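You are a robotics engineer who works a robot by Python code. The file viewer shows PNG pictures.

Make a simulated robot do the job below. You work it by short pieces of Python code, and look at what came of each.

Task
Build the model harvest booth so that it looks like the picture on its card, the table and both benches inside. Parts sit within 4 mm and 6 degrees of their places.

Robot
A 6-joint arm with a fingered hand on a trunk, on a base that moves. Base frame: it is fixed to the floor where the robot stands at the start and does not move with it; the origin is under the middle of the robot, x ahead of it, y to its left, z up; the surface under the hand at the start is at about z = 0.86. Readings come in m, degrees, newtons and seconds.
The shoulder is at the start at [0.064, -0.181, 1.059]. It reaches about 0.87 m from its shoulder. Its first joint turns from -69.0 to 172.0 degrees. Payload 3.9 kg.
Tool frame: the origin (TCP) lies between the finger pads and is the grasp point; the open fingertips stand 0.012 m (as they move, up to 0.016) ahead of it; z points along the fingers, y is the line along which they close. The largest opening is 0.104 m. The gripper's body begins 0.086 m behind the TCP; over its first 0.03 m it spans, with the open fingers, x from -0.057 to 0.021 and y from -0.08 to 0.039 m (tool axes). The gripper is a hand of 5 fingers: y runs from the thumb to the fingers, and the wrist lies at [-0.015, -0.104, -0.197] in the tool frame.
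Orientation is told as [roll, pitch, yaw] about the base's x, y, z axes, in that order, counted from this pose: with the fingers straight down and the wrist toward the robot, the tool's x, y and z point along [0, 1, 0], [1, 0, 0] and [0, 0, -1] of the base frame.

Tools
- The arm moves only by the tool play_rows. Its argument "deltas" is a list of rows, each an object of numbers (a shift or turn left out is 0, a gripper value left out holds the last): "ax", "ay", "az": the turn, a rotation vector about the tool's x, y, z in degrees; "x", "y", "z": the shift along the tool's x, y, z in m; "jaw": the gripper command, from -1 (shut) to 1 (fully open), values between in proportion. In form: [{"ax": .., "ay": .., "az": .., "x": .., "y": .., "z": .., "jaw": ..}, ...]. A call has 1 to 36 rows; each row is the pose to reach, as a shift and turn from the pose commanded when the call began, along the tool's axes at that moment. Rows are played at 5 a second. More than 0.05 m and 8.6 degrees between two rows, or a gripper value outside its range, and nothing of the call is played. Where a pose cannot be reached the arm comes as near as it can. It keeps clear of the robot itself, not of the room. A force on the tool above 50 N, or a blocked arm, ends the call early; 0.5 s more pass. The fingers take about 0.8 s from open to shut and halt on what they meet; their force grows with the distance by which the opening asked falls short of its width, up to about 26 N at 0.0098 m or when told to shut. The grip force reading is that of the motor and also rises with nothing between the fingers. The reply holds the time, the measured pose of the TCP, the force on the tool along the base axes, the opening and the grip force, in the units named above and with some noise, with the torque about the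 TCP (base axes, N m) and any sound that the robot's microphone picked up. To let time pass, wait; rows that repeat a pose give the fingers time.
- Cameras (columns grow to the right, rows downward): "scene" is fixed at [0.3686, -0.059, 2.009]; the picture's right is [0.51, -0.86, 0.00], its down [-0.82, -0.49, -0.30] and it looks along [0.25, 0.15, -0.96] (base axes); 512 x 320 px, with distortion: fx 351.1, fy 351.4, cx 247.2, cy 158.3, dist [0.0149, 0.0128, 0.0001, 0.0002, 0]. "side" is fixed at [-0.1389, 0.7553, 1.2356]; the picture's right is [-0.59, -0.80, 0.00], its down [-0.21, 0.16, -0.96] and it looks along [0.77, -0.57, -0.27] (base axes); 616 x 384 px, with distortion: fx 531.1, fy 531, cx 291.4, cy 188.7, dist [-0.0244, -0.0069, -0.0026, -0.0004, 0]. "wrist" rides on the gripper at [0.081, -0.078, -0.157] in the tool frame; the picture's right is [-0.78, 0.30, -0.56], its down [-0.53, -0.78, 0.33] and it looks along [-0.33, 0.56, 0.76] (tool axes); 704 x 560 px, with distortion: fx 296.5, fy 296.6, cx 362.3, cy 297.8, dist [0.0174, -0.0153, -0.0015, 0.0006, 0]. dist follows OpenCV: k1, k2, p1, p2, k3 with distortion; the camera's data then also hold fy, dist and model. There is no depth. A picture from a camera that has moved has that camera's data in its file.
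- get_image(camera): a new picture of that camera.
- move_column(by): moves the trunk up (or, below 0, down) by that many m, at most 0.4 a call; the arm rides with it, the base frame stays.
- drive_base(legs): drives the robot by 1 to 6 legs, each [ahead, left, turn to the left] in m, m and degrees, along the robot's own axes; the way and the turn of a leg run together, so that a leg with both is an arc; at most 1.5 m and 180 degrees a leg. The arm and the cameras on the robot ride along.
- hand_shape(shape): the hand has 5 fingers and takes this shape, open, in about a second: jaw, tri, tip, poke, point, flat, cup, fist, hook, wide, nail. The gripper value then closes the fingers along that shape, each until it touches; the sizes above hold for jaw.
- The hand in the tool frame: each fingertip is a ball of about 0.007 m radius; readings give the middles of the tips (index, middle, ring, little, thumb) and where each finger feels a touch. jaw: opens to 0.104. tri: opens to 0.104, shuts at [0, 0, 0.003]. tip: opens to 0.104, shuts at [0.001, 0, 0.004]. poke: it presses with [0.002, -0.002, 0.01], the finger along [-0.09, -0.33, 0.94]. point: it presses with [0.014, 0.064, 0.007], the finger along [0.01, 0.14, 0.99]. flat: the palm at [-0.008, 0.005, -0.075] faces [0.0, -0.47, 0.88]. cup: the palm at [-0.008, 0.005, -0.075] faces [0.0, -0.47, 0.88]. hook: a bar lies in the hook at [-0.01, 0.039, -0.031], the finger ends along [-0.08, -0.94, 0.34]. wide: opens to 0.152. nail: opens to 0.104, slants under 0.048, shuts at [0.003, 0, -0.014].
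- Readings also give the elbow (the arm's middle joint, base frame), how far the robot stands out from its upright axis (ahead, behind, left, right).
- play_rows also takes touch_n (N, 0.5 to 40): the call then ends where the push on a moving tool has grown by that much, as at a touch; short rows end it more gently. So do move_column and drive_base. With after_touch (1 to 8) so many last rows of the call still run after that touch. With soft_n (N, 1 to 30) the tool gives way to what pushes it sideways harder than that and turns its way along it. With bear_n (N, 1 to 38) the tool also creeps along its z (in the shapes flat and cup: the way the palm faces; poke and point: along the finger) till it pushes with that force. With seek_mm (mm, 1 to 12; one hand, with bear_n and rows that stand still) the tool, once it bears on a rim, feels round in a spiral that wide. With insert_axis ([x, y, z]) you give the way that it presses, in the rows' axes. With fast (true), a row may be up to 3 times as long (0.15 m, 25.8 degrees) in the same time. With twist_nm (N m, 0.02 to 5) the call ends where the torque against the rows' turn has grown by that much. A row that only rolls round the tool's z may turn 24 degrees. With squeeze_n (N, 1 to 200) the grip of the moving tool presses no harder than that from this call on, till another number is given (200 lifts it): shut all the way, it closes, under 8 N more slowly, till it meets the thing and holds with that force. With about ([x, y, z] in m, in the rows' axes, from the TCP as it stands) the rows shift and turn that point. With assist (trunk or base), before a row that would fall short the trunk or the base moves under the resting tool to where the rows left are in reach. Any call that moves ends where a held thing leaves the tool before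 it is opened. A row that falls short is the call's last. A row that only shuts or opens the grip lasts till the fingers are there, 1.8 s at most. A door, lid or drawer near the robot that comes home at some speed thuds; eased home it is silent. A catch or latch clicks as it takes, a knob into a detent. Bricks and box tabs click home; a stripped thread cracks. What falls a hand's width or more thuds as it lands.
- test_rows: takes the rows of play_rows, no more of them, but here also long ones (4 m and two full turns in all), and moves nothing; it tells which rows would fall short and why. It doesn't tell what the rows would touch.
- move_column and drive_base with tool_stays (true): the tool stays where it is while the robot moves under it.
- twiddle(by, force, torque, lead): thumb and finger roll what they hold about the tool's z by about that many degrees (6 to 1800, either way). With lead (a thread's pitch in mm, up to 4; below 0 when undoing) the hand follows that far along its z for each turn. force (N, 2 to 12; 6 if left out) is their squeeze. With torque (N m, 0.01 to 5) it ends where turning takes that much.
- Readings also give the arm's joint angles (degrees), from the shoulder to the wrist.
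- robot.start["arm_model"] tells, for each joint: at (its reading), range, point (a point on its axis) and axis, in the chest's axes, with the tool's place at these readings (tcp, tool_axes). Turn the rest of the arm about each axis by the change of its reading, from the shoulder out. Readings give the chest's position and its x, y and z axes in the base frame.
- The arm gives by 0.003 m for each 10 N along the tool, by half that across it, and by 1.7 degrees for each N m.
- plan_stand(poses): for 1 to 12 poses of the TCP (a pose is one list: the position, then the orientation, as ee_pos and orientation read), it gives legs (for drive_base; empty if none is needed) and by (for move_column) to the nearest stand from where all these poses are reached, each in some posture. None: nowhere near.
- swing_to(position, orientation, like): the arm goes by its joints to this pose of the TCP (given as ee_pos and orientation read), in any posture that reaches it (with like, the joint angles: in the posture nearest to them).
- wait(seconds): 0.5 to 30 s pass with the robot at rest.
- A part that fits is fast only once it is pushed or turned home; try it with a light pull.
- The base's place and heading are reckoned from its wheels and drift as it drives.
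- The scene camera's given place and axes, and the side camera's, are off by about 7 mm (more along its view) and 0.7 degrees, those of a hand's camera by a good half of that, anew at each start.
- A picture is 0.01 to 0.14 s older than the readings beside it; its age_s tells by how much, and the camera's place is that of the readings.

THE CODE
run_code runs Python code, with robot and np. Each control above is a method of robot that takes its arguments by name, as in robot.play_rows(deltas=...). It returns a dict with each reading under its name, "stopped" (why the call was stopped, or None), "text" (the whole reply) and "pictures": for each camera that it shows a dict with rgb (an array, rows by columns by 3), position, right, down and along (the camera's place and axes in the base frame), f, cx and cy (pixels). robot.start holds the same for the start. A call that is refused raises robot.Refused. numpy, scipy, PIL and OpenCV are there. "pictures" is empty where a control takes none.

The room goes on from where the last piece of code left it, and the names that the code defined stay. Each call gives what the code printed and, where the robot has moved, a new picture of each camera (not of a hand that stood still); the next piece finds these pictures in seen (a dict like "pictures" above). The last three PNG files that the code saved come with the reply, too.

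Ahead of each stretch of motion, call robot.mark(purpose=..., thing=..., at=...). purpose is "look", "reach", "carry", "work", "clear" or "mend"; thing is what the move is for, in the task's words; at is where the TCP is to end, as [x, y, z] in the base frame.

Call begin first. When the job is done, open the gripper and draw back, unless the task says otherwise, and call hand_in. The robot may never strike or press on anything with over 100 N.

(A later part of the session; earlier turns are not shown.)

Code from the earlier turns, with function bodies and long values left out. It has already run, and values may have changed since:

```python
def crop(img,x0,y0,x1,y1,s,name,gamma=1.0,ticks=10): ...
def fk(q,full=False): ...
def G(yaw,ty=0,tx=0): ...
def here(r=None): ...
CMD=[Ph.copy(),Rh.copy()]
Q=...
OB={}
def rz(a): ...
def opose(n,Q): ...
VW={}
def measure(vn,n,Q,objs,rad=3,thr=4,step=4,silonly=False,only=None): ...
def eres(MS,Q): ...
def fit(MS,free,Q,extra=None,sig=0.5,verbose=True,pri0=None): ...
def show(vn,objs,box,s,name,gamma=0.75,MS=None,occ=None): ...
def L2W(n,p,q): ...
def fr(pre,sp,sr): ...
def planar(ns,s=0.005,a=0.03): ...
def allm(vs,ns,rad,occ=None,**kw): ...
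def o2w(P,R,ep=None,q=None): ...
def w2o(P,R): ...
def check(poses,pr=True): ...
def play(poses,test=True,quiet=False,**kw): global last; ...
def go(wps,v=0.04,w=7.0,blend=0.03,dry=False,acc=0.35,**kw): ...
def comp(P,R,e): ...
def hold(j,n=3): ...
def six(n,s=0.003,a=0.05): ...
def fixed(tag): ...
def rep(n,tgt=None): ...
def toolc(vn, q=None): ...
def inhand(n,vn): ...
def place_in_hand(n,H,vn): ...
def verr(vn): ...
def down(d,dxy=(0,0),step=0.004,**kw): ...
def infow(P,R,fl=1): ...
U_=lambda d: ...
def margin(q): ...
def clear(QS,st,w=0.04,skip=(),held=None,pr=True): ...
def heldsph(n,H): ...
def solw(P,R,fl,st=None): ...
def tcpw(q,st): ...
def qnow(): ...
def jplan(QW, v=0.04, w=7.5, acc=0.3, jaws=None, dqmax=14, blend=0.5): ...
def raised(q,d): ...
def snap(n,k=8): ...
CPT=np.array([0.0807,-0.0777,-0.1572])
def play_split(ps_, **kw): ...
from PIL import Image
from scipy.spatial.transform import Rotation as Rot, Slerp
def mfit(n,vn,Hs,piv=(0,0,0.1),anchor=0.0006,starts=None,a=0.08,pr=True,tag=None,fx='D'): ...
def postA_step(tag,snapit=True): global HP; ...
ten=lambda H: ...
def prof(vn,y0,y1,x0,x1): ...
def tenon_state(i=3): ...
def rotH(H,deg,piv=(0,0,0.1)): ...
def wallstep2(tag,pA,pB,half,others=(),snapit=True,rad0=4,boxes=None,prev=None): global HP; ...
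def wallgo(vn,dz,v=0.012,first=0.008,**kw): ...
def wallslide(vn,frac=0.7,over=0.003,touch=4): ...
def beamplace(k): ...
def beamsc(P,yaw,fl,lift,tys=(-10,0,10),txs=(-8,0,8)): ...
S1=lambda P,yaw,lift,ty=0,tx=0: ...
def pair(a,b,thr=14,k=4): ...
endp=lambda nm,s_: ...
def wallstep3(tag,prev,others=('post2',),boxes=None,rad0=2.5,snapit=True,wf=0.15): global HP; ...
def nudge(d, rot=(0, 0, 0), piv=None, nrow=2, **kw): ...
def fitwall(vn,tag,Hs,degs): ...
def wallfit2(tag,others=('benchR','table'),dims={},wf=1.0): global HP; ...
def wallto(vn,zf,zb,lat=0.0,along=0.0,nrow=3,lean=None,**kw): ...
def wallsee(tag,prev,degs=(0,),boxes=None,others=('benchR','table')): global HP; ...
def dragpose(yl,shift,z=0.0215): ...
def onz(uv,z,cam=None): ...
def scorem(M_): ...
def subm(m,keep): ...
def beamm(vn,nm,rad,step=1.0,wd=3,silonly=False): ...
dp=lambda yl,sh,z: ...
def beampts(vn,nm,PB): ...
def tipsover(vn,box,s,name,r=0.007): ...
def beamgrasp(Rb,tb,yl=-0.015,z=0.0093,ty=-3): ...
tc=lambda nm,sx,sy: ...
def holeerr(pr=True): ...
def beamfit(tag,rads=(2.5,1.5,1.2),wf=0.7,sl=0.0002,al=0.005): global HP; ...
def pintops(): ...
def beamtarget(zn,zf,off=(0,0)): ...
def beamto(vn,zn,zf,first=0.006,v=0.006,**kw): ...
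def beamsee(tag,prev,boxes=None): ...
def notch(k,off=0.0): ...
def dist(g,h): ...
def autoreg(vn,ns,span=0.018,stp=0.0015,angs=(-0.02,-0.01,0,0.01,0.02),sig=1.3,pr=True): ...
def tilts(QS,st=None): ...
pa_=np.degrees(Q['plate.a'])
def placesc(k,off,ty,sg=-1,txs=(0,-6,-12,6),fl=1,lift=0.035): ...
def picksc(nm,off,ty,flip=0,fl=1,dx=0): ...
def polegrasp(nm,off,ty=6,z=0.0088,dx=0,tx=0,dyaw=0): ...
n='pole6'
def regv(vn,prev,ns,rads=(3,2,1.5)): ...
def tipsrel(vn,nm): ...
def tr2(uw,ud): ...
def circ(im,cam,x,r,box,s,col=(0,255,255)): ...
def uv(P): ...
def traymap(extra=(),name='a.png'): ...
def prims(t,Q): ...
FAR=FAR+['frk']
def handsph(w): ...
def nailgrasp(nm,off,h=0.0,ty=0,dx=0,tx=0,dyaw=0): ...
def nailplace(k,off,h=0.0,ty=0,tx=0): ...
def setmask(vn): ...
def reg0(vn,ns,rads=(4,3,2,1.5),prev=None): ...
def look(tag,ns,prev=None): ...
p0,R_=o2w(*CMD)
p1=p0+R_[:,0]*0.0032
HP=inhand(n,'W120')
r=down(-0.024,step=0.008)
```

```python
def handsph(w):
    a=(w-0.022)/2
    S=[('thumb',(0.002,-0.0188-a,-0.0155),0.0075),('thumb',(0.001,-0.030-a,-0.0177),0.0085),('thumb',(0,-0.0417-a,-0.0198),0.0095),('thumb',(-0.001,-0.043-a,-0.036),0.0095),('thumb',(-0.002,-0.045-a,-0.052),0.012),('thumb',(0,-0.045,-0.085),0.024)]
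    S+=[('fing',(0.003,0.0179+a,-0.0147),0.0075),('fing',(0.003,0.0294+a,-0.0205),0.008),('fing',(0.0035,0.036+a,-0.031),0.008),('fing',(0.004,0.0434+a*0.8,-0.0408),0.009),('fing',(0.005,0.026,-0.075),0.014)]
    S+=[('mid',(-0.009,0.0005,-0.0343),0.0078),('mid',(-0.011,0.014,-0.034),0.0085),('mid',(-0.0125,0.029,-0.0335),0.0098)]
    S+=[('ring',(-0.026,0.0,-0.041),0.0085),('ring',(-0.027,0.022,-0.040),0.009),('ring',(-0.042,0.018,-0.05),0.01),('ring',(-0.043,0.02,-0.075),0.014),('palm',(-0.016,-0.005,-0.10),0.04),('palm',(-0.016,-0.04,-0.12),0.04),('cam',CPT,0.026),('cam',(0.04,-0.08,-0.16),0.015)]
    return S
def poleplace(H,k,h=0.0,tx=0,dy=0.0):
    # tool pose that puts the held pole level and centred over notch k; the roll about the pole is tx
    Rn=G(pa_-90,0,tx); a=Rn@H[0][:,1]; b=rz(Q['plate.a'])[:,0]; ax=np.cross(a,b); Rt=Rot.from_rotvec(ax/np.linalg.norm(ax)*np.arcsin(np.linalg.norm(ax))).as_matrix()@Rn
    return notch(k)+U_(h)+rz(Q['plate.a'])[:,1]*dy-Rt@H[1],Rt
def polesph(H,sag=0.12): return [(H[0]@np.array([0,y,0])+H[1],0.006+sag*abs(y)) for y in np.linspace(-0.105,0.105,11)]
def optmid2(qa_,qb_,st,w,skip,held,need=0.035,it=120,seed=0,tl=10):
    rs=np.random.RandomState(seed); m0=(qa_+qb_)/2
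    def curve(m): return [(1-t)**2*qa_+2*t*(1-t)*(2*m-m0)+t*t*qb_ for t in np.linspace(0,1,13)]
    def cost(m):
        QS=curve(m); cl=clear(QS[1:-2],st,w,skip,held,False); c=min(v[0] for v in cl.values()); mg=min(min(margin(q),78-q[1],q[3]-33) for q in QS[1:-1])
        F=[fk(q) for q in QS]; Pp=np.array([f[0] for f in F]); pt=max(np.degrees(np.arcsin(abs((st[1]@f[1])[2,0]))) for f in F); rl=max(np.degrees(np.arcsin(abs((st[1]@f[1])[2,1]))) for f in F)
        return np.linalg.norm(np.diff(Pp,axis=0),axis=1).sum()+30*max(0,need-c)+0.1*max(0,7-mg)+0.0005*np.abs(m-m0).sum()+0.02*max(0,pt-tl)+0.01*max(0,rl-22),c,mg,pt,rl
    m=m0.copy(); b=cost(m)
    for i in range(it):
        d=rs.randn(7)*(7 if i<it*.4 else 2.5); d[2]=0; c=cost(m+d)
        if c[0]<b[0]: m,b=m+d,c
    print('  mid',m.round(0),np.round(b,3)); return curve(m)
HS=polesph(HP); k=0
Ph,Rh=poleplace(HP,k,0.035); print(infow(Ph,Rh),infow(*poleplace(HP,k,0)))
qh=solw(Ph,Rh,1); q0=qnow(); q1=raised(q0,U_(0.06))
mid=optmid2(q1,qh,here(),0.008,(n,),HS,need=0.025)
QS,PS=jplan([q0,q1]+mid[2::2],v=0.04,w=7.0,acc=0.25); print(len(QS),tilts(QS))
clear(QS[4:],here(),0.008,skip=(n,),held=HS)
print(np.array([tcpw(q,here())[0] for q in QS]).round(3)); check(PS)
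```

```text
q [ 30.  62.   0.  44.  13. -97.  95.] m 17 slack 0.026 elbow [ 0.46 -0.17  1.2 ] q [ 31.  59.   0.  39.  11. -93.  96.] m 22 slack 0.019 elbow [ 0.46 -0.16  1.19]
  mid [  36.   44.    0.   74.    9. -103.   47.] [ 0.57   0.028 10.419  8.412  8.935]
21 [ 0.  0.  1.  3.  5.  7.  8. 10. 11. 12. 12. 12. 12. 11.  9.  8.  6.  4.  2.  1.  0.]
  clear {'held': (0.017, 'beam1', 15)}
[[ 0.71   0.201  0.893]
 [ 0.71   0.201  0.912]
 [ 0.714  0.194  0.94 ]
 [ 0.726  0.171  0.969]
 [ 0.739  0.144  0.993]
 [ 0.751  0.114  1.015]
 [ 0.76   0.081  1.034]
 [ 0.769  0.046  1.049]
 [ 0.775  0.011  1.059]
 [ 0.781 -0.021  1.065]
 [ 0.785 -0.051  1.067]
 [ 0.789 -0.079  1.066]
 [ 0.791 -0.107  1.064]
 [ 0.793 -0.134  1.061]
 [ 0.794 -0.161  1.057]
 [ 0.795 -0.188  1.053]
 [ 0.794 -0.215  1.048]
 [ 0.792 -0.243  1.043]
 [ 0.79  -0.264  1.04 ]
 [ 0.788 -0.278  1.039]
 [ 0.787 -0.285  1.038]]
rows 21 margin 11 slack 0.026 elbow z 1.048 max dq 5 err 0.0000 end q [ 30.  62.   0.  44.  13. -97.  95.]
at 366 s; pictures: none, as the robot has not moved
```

```python
Ph,Rh=poleplace(HP,k,0.045); qh=solw(Ph,Rh,1)
mid=optmid2(q1,qh,here(),0.008,(n,),HS,need=0.033)
QS,PS=jplan([q0,q1]+mid[2::2],v=0.04,w=7.0,acc=0.25); cl=clear(QS[4:],here(),0.008,skip=(n,),held=HS); mm=check(PS)
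assert mm[0]>7 and min(v[0] for v in cl.values())>0.02
r=play_split(PS)
BOOTH=['plate','table','benchL','benchR','blue','yelN','yelF','post1','post2','postA','postB','beam1','beam2']
snap('W122'); fixed('122'); setmask('W122'); place_in_hand(n,HP,'W122')
show('W122',BOOTH+[n],(100,100,600,560),3,'a.png')
show('D122',[n,'beam1','beam2'],(310,70,480,200),7,'b.png')
```

```text
mid [  36.   44.    0.   75.    9. -104.   47.] [0.572 0.035 9.606 8.538 8.818]
  clear {'held': (0.027, 'beam1', 15)}
rows 21 margin 10 slack 0.028 elbow z 1.048 max dq 5 err 0.0000 end q [ 30.  62.   0.  45.  13. -99.  94.]
{'stopped': None, 'clock': 371.1, 'ee_pos': [0.7818, -0.304, 1.0487], 'orientation': [-0.3, -0.1, -89.8], 'ft_force': [-0.3, -0.8, -0.1], 'torque': [0.03, 0.0, -0.01], 'gripper_width': 0.0065, 'grasp_force': 5.0}
fingertips: [[0.0046, 0.0084, -0.0143], [-0.0083, -0.0035, -0.057], [-0.0253, -0.0051, -0.0647], [-0.0373, -0.0056, -0.0695], [0.0018, -0.0134, -0.015]]
touch: [[0.003, 0.0038, -0.0142], -, -, -, [0.0032, -0.0077, -0.0129]]
joints allow a turn about the tool's z of: [10.0, -10.0]
at 371 s; pictures: scene, wrist, side, a.png, b.png
```

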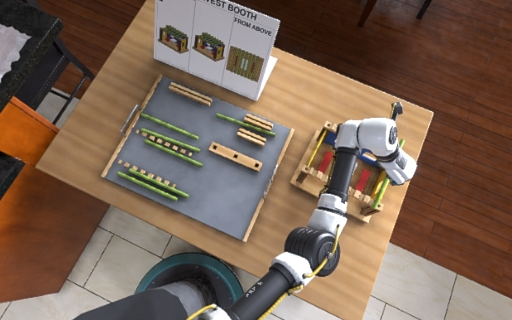

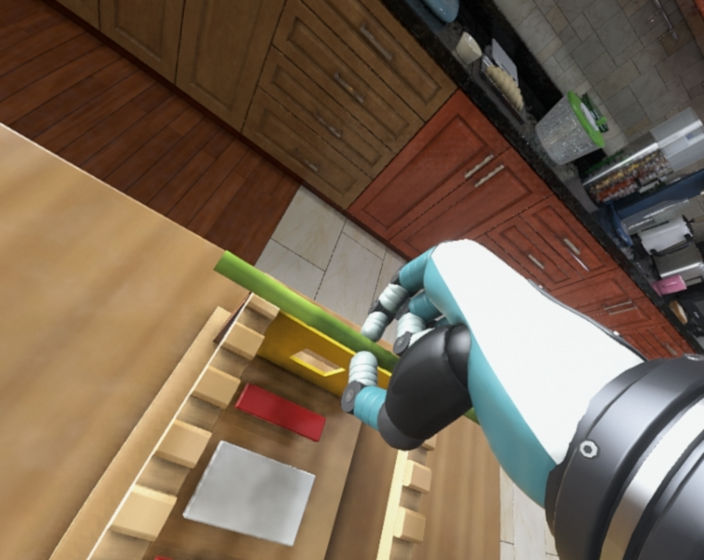

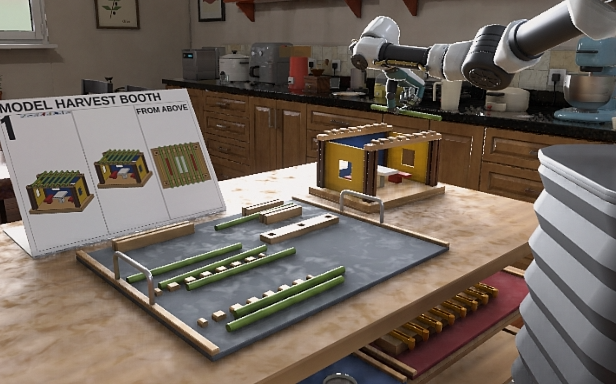

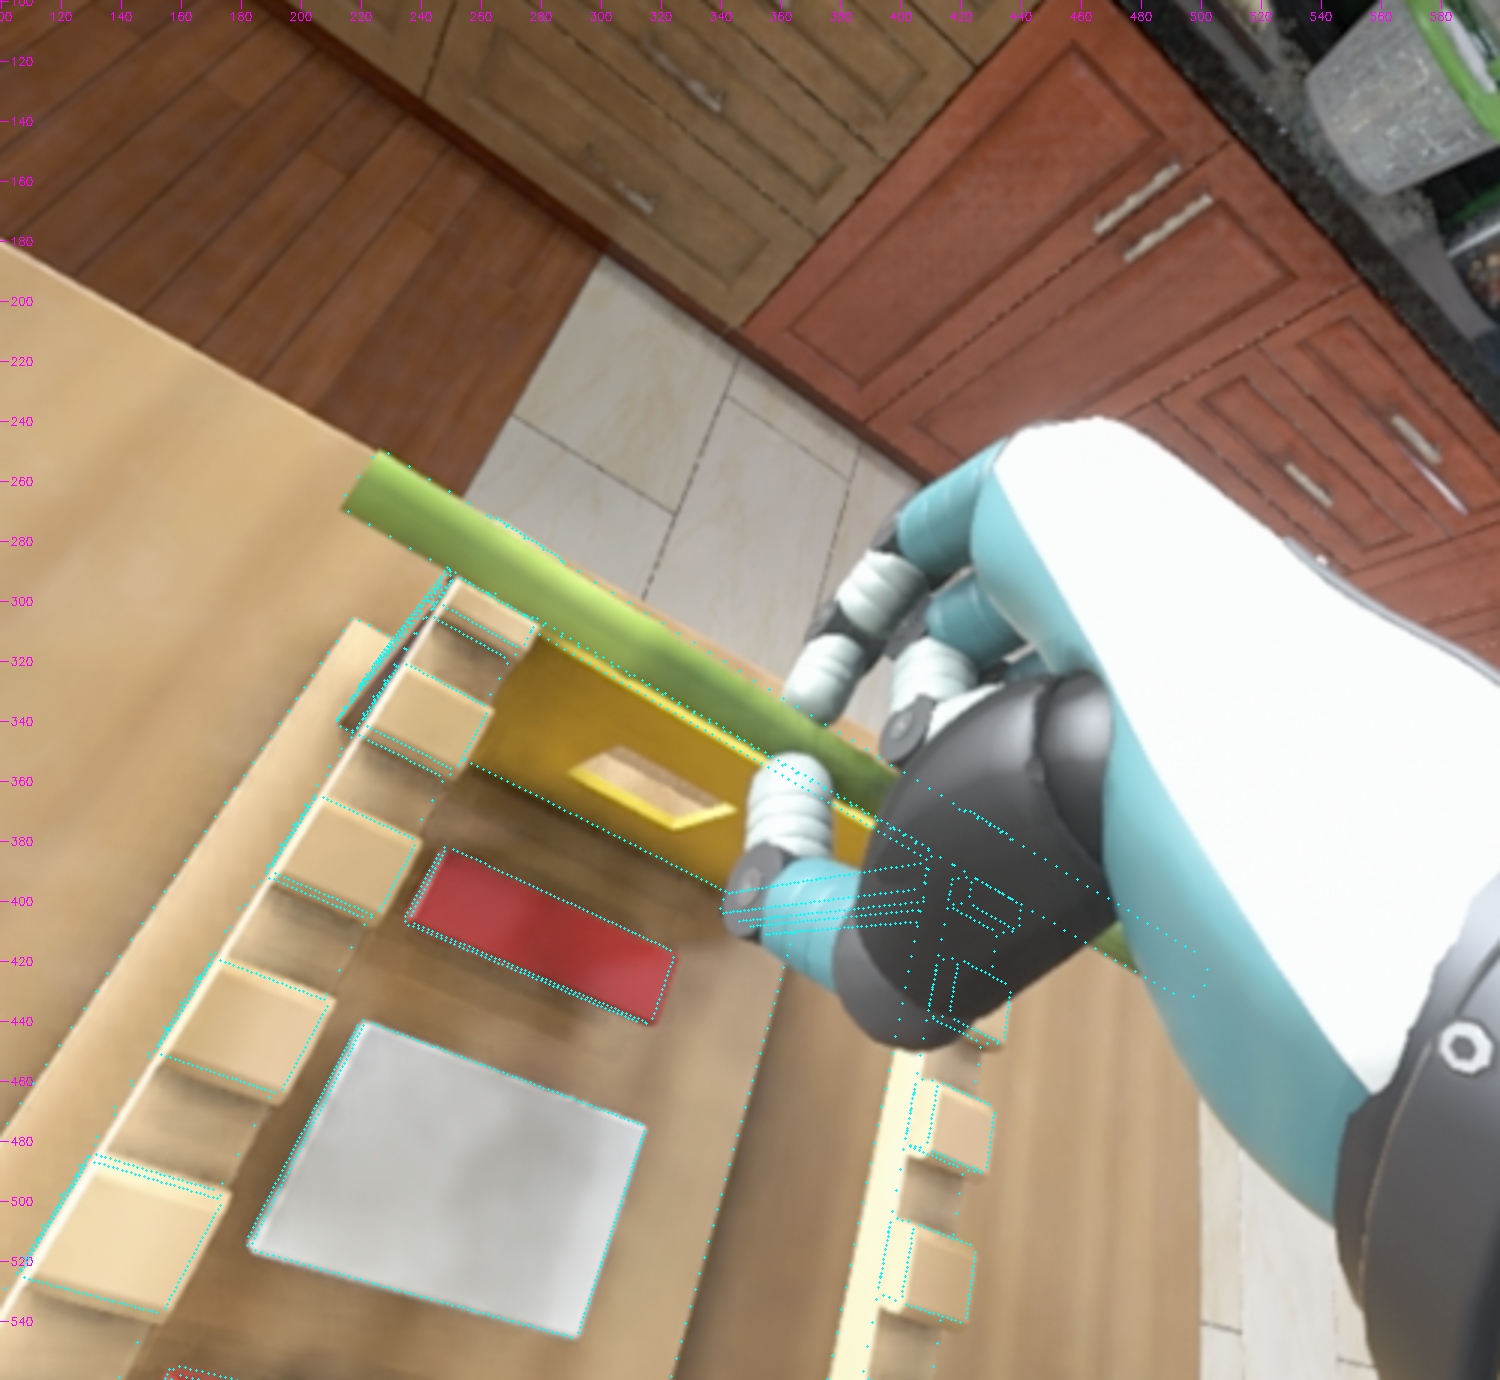

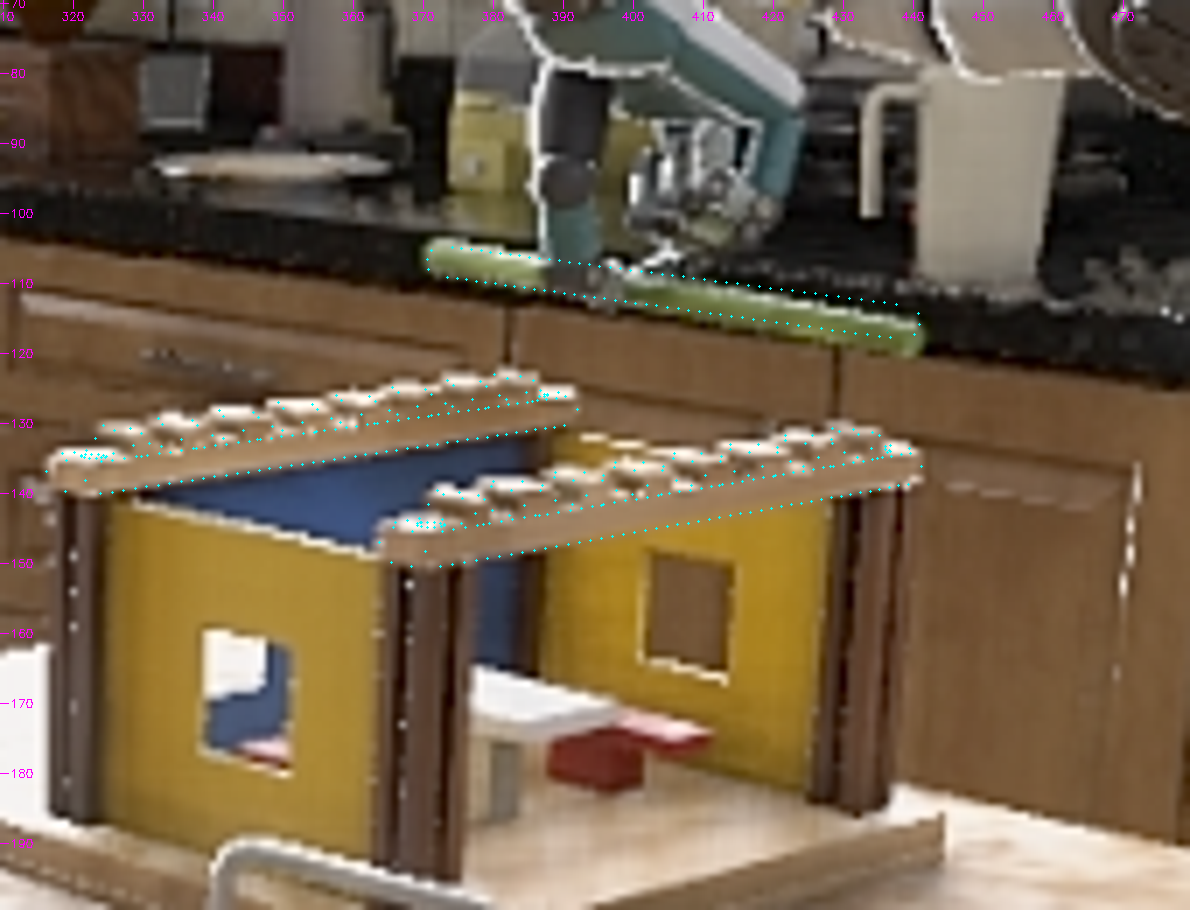

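```python
def poleerr(nm,k):
    Rp_=rz(Q['plate.a']); c=notch(k); out=[(Rp_.T@(L2W(nm,(0,s*0.08,0),Q)-c)-[s*0.08,0,0])*1000 for s in (1,0,-1)]
    print('pole-seat back',out[0].round(1),'mid',out[1].round(1),'front',out[2].round(1)); return out
PLACED=[]
def polefit(tag,k,prev=None,wf=0.8):
    global HP
    vn='W'+tag
    for i in range(6): Q['%s:%d'%(vn,i)]=0 if prev is None else Q['%s:%d'%(prev,i)]
    for rad in (4,3,2,1.5):
        place_in_hand(n,HP,vn)
        M_=allm([vn],BOOTH+PLACED,rad,step=2,silonly=rad>2); fit(M_,fr(vn+':',0.001,0.002),Q,verbose=False)
    place_in_hand(n,HP,vn); R_,t_=opose(n,Q); P,R=toolc(vn); piv=P+R@np.array([0.003,0,-0.0135]); yl=(piv-t_)@R_[:,1]; p0=t_+R_[:,1]*yl
    ex=lambda q:(L2W(n,(0,yl,0),q)-p0)/0.0005*3
    for rad in (4,3,2,1.5,1.2):
        M_=allm([vn],[n],rad,step=1.5); F_=[m for m in [measure('D'+tag,n,Q,list(OB),min(rad,3),step=1)] if m]
        for m in F_: m['w']=m['w']*wf
        fit(M_+F_,six(n,0.002,0.03),Q,ex,verbose=False)
    H=inhand(n,vn); print(vn,'reg',np.round([Q['%s:%d'%(vn,i)] for i in range(6)],4),[(m['v'],len(e),np.median(np.abs(e)).round(2)) for m,e in zip(M_+F_,eres(M_+F_,Q))],'axis in hand',H[0][:,1].round(3),(H[1]*1000).round(1)); HP=H
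    return poleerr(n,k)
polefit('122',0)
show('W122',BOOTH+[n],(180,220,520,480),4,'a.png')
show('D122',[n,'beam1','beam2'],(350,85,460,150),11,'b.png')
show('S122',[n,'beam1','beam2','plate'],(280,100,440,240),7,'c.png')
```

```text
W122 reg [ 0.0014  0.0014  0.0001 -0.0035  0.0024  0.0034] [('W122', 49, np.float64(0.22)), ('D122', 126, np.float64(0.28))] axis in hand [ 0.999 -0.027 -0.039] [-12.7  -1.3 -11.7]
pole-seat back [ 4.3  0.5 45.9] mid [ 4.4 -1.  43.4] front [ 4.4 -2.6 40.8]
at 371 s; pictures: a.png, b.png, c.png
```

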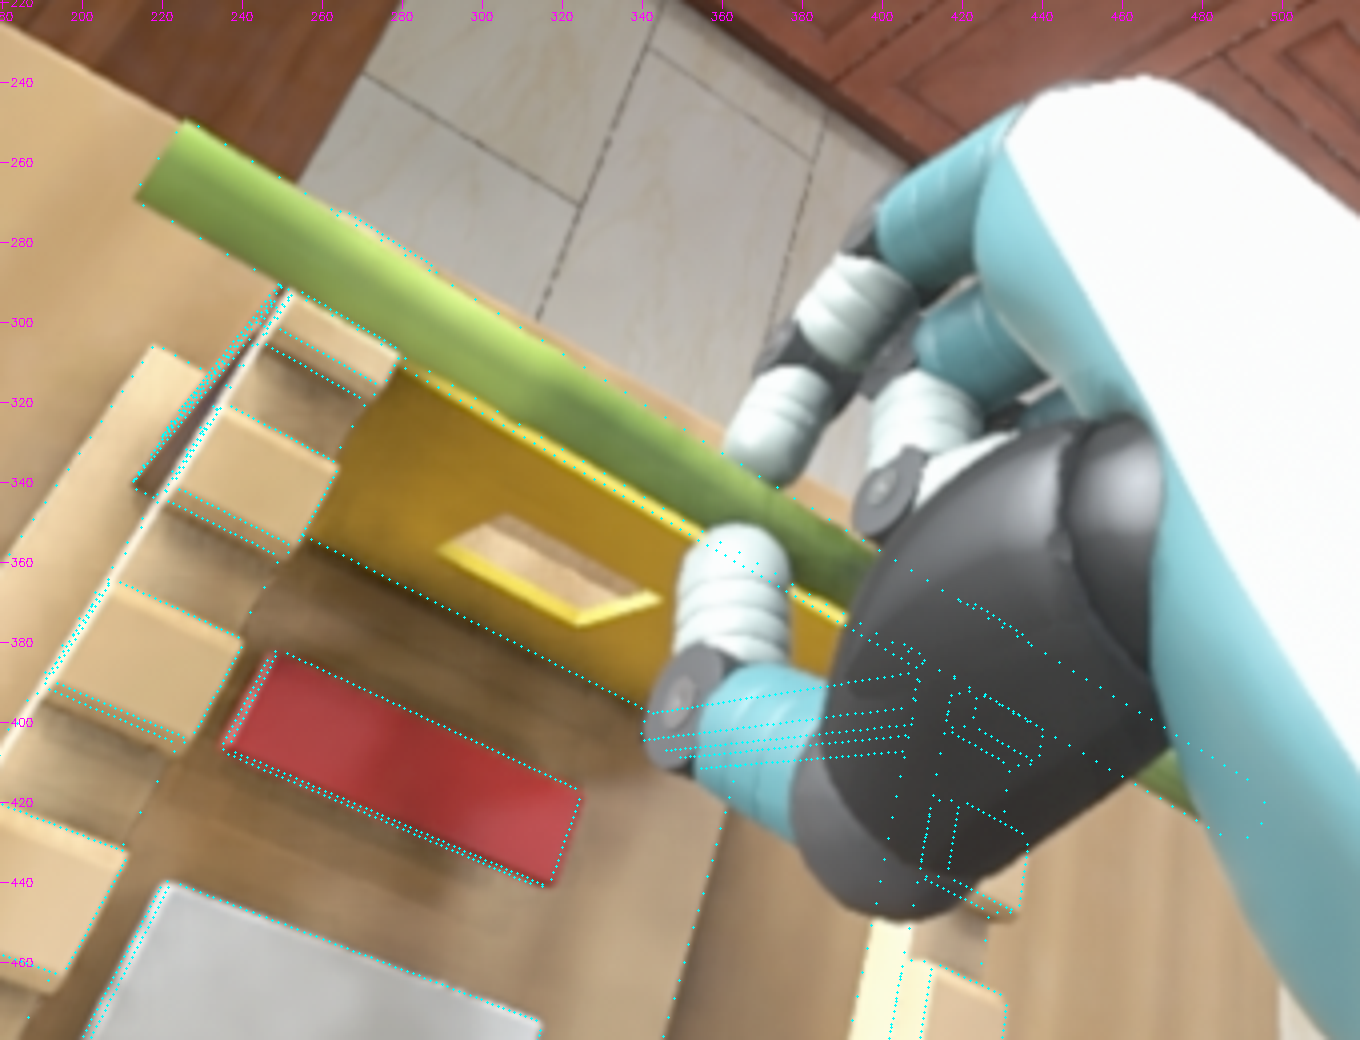

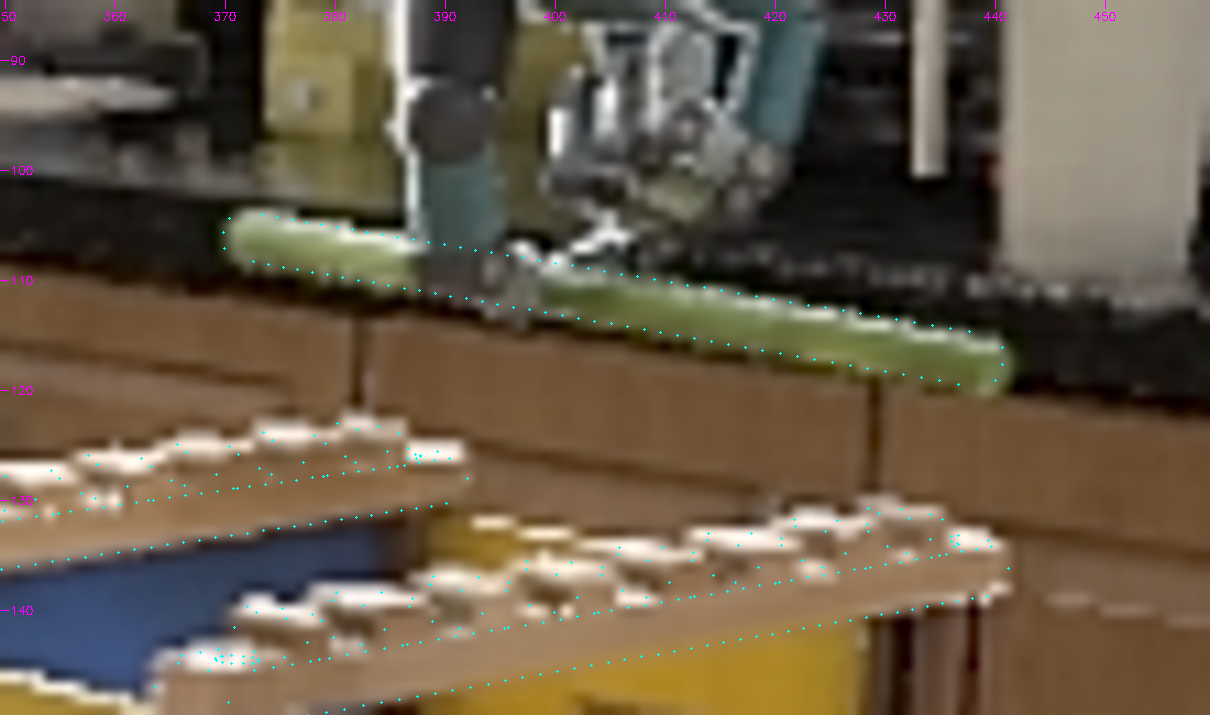

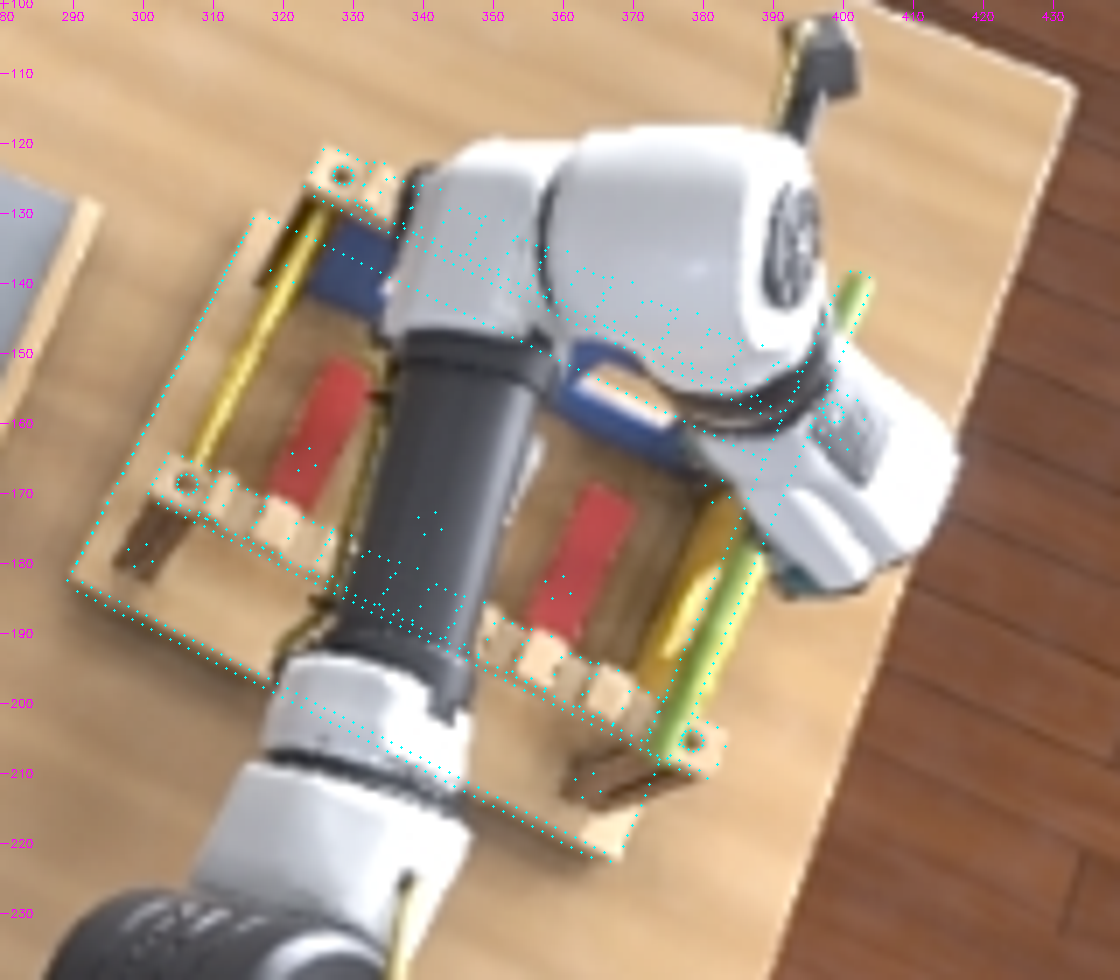

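```python
def poleto(vn,k,h,tx=0,dy=0,dxl=0,first=0.008,v=0.012,**kw):
    Pt,Rt=comp(*poleplace(HP,k,h,tx,dy),verr(vn)); Pt=Pt+rz(Q['plate.a'])[:,0]*dxl; pc,Rc=o2w(*CMD)
    print('move',np.round((Pt-pc)*1000,2),np.degrees(Rot.from_matrix(Rt@Rc.T).as_rotvec()).round(2))
    return go(([(Pt+U_(first),Rt)] if first else [])+[(Pt,Rt)],v=v,w=2,blend=0.005,**kw)
def polesee(tag,k,prev,pics='ab'):
    snap('W'+tag); fixed(tag); setmask('W'+tag); out=polefit(tag,k,prev)
    if 'a' in pics: show('W'+tag,BOOTH+PLACED+[n],(160,200,520,480),4,'a.png')
    if 'b' in pics: show('D'+tag,[n,'beam1','beam2']+PLACED,(305,95,460,165),9,'b.png')
    if 'c' in pics: show('S'+tag,[n,'beam1','beam2','plate']+PLACED,(280,100,440,240),7,'c.png')
    return out
r=poleto('W122',0,0.011,dxl=0.0006)
polesee('123',0,'W122','abc')
```

```text
move [ -4.2    0.75 -32.79] [ 0.29  1.86 -1.07]
rows 5 margin 16 slack 0.017 elbow z 1.198 max dq 3 err 0.0000 end q [ 35.  59.   0.  37.   8. -95.  94.]
{'stopped': None, 'clock': 373.2, 'ee_pos': [0.7748, -0.3016, 1.0149], 'orientation': [-2.1, 0.2, -91.1], 'ft_force': [-0.6, 0.0, -0.1], 'torque': [0.01, 0.0, 0.02], 'gripper_width': 0.0065, 'grasp_force': 5.1}
fingertips: [[0.0046, 0.0084, -0.0143], [-0.0083, -0.0035, -0.057], [-0.0253, -0.0051, -0.0647], [-0.0373, -0.0056, -0.0695], [0.0018, -0.0134, -0.015]]
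touch: [[0.0027, 0.0038, -0.0141], -, -, -, [0.003, -0.0081, -0.0132]]
joints allow a turn about the tool's z of: [0.0, -10.0]
W123 reg [ 0.0002  0.0005 -0.0007 -0.0047  0.0019  0.0023] [('W123', 54, np.float64(0.26)), ('D123', 108, np.float64(0.36))] axis in hand [ 0.999 -0.026 -0.036] [-12.8  -1.3 -11.7]
pole-seat back [-2.4  0.1 10.6] mid [-2.4  0.3 10.8] front [-2.4  0.5 10.9]
at 373 s; pictures: scene, wrist, side, a.png, b.png, c.png
```

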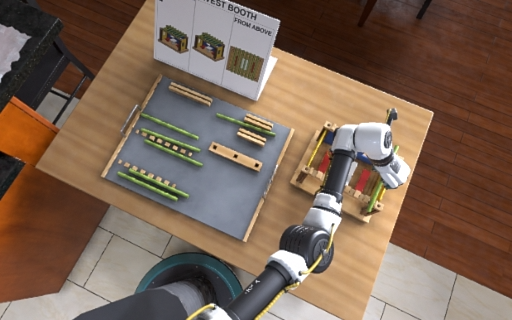

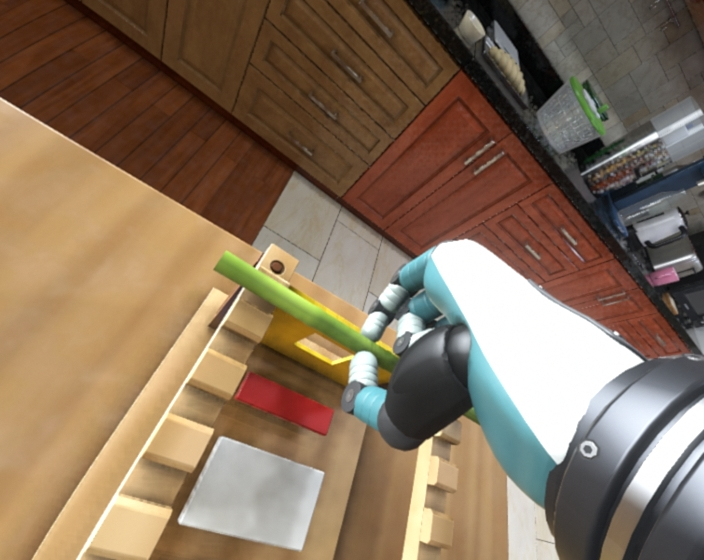

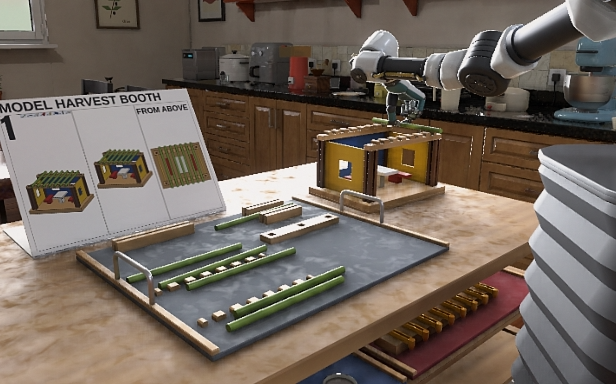

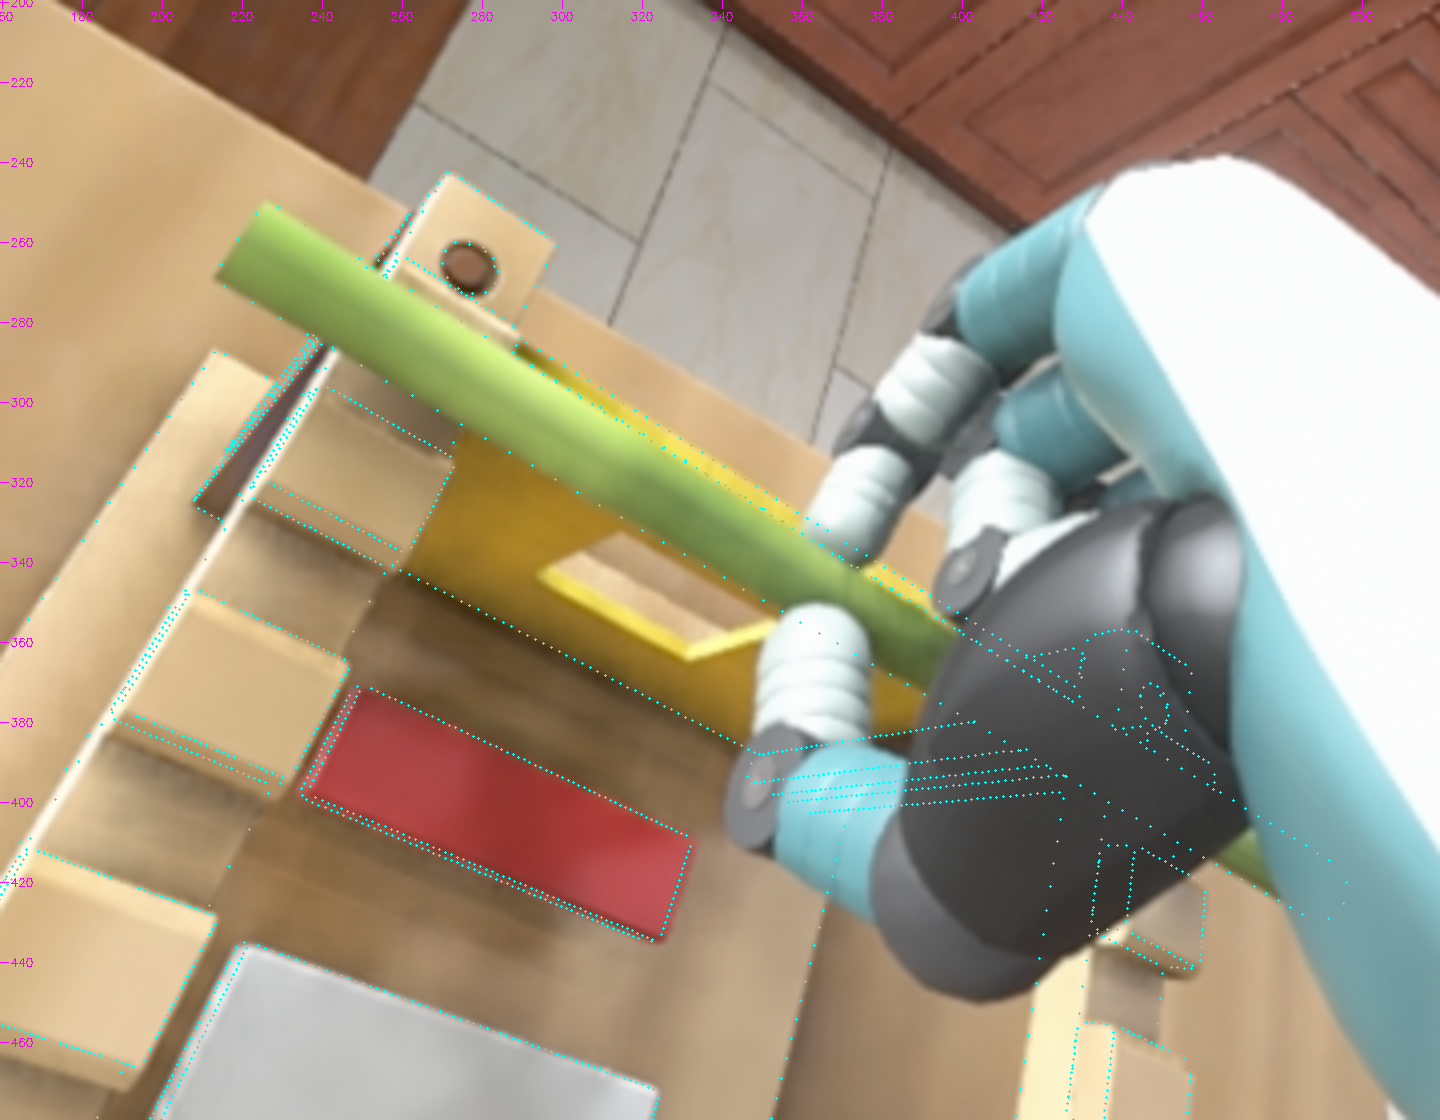

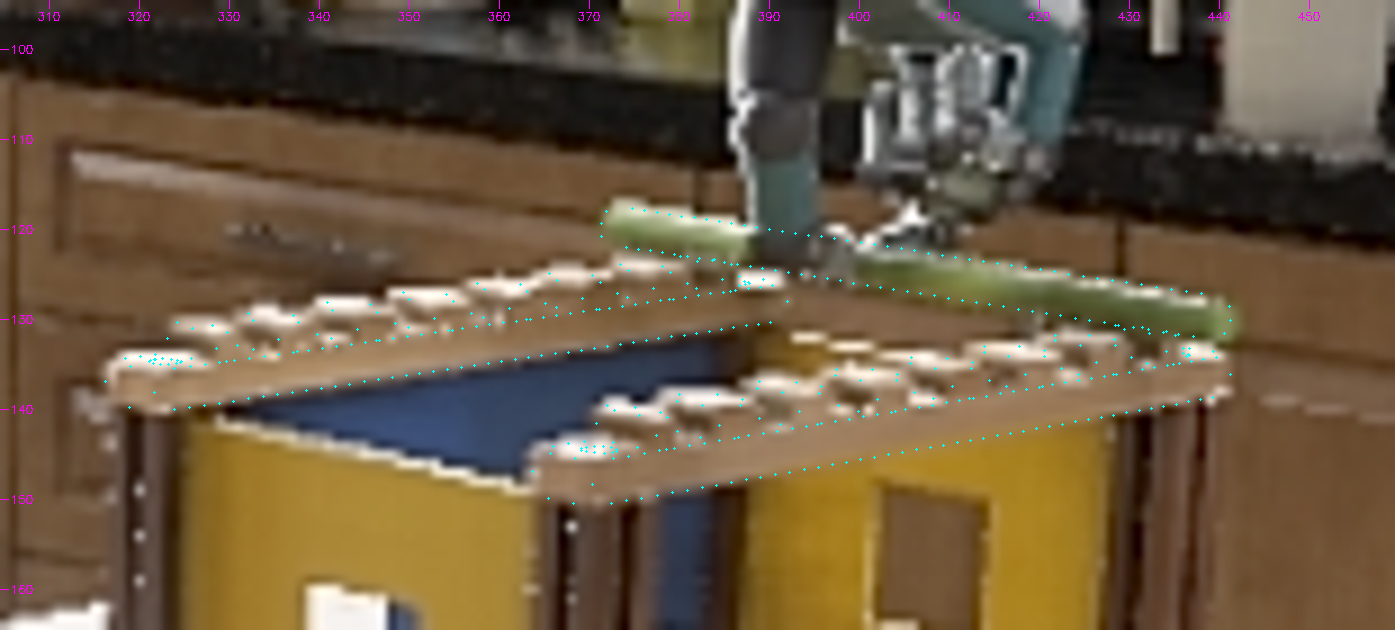

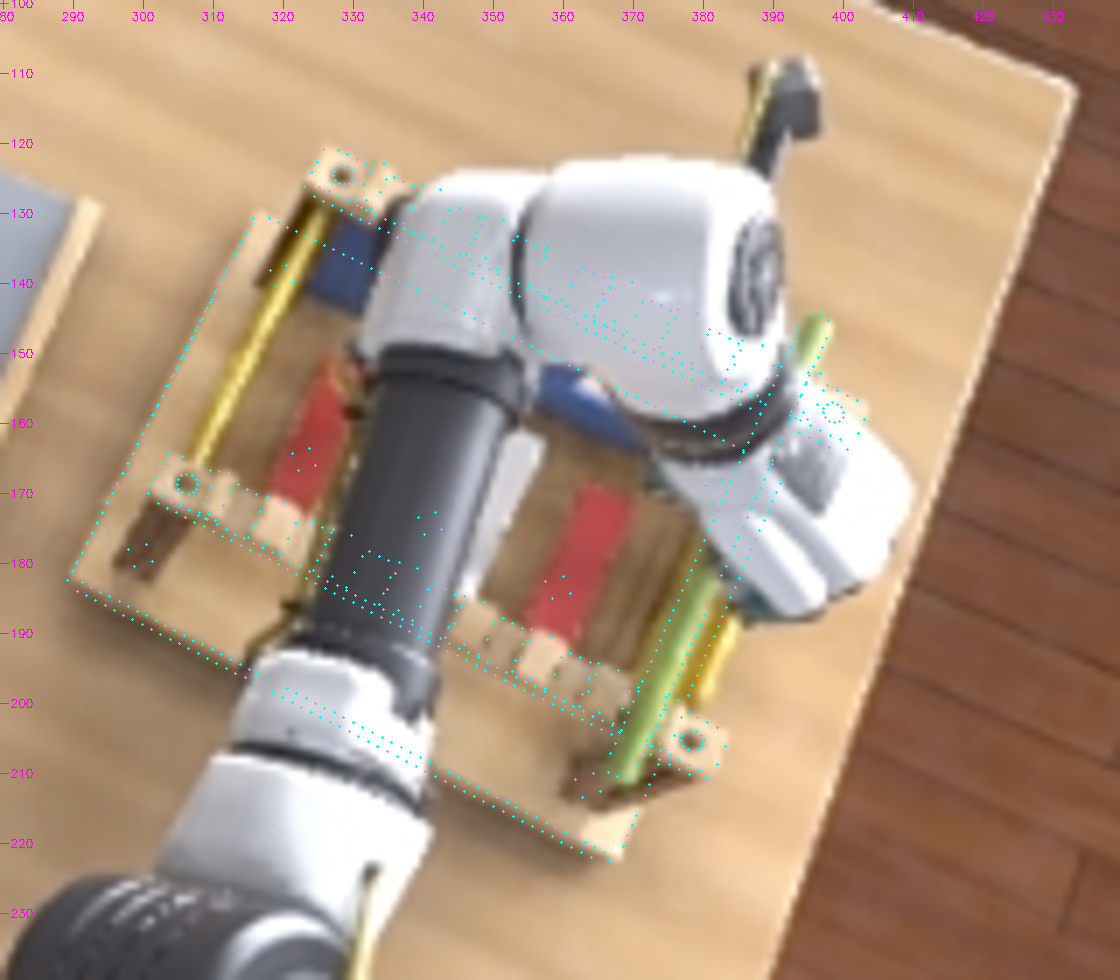

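```python
r=down(0.013,dxy=(0.0026,-0.0002),step=0.0026,touch_n=2)
polesee('124',0,'W123','abc')
```

```text
{'stopped': "stopped in row 5: the force on the tool changed by as much as was asked; the commanded pose now lies on the row's line, as far along as the tool got", 'clock': 374.9, 'ee_pos': [0.7775, -0.3009, 1.0052], 'orientation': [-2.2, 0.3, -90.9], 'ft_force': [-0.2, 0.6, 1.4], 'torque': [0.03, 0.01, 0.01], 'gripper_width': 0.0066, 'grasp_force': 5.2}
fingertips: [[0.0046, 0.0084, -0.0143], [-0.0083, -0.0035, -0.057], [-0.0253, -0.0051, -0.0647], [-0.0373, -0.0056, -0.0695], [0.0018, -0.0134, -0.015]]
touch: [[0.0044, 0.0039, -0.0132], -, -, -, [0.0035, -0.0078, -0.0128]]
joints allow a turn about the tool's z of: [0.0, -20.0]
stopped in row 5: the force on the tool changed by as much as was asked; the commanded pose now lies on the row's line, as far along as the tool got
W124 reg [ 0.0006  0.0014 -0.0011 -0.007   0.005   0.0023] [('W124', 50, np.float64(0.14)), ('D124', 102, np.float64(0.27))] axis in hand [ 0.999 -0.026 -0.03 ] [-12.7  -1.2 -12. ]
pole-seat back [0.5 0.4 0.4] mid [0.5 0.6 1.3] front [0.5 0.8 2.2]
at 375 s; pictures: scene, wrist, side, a.png, b.png, c.png
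```

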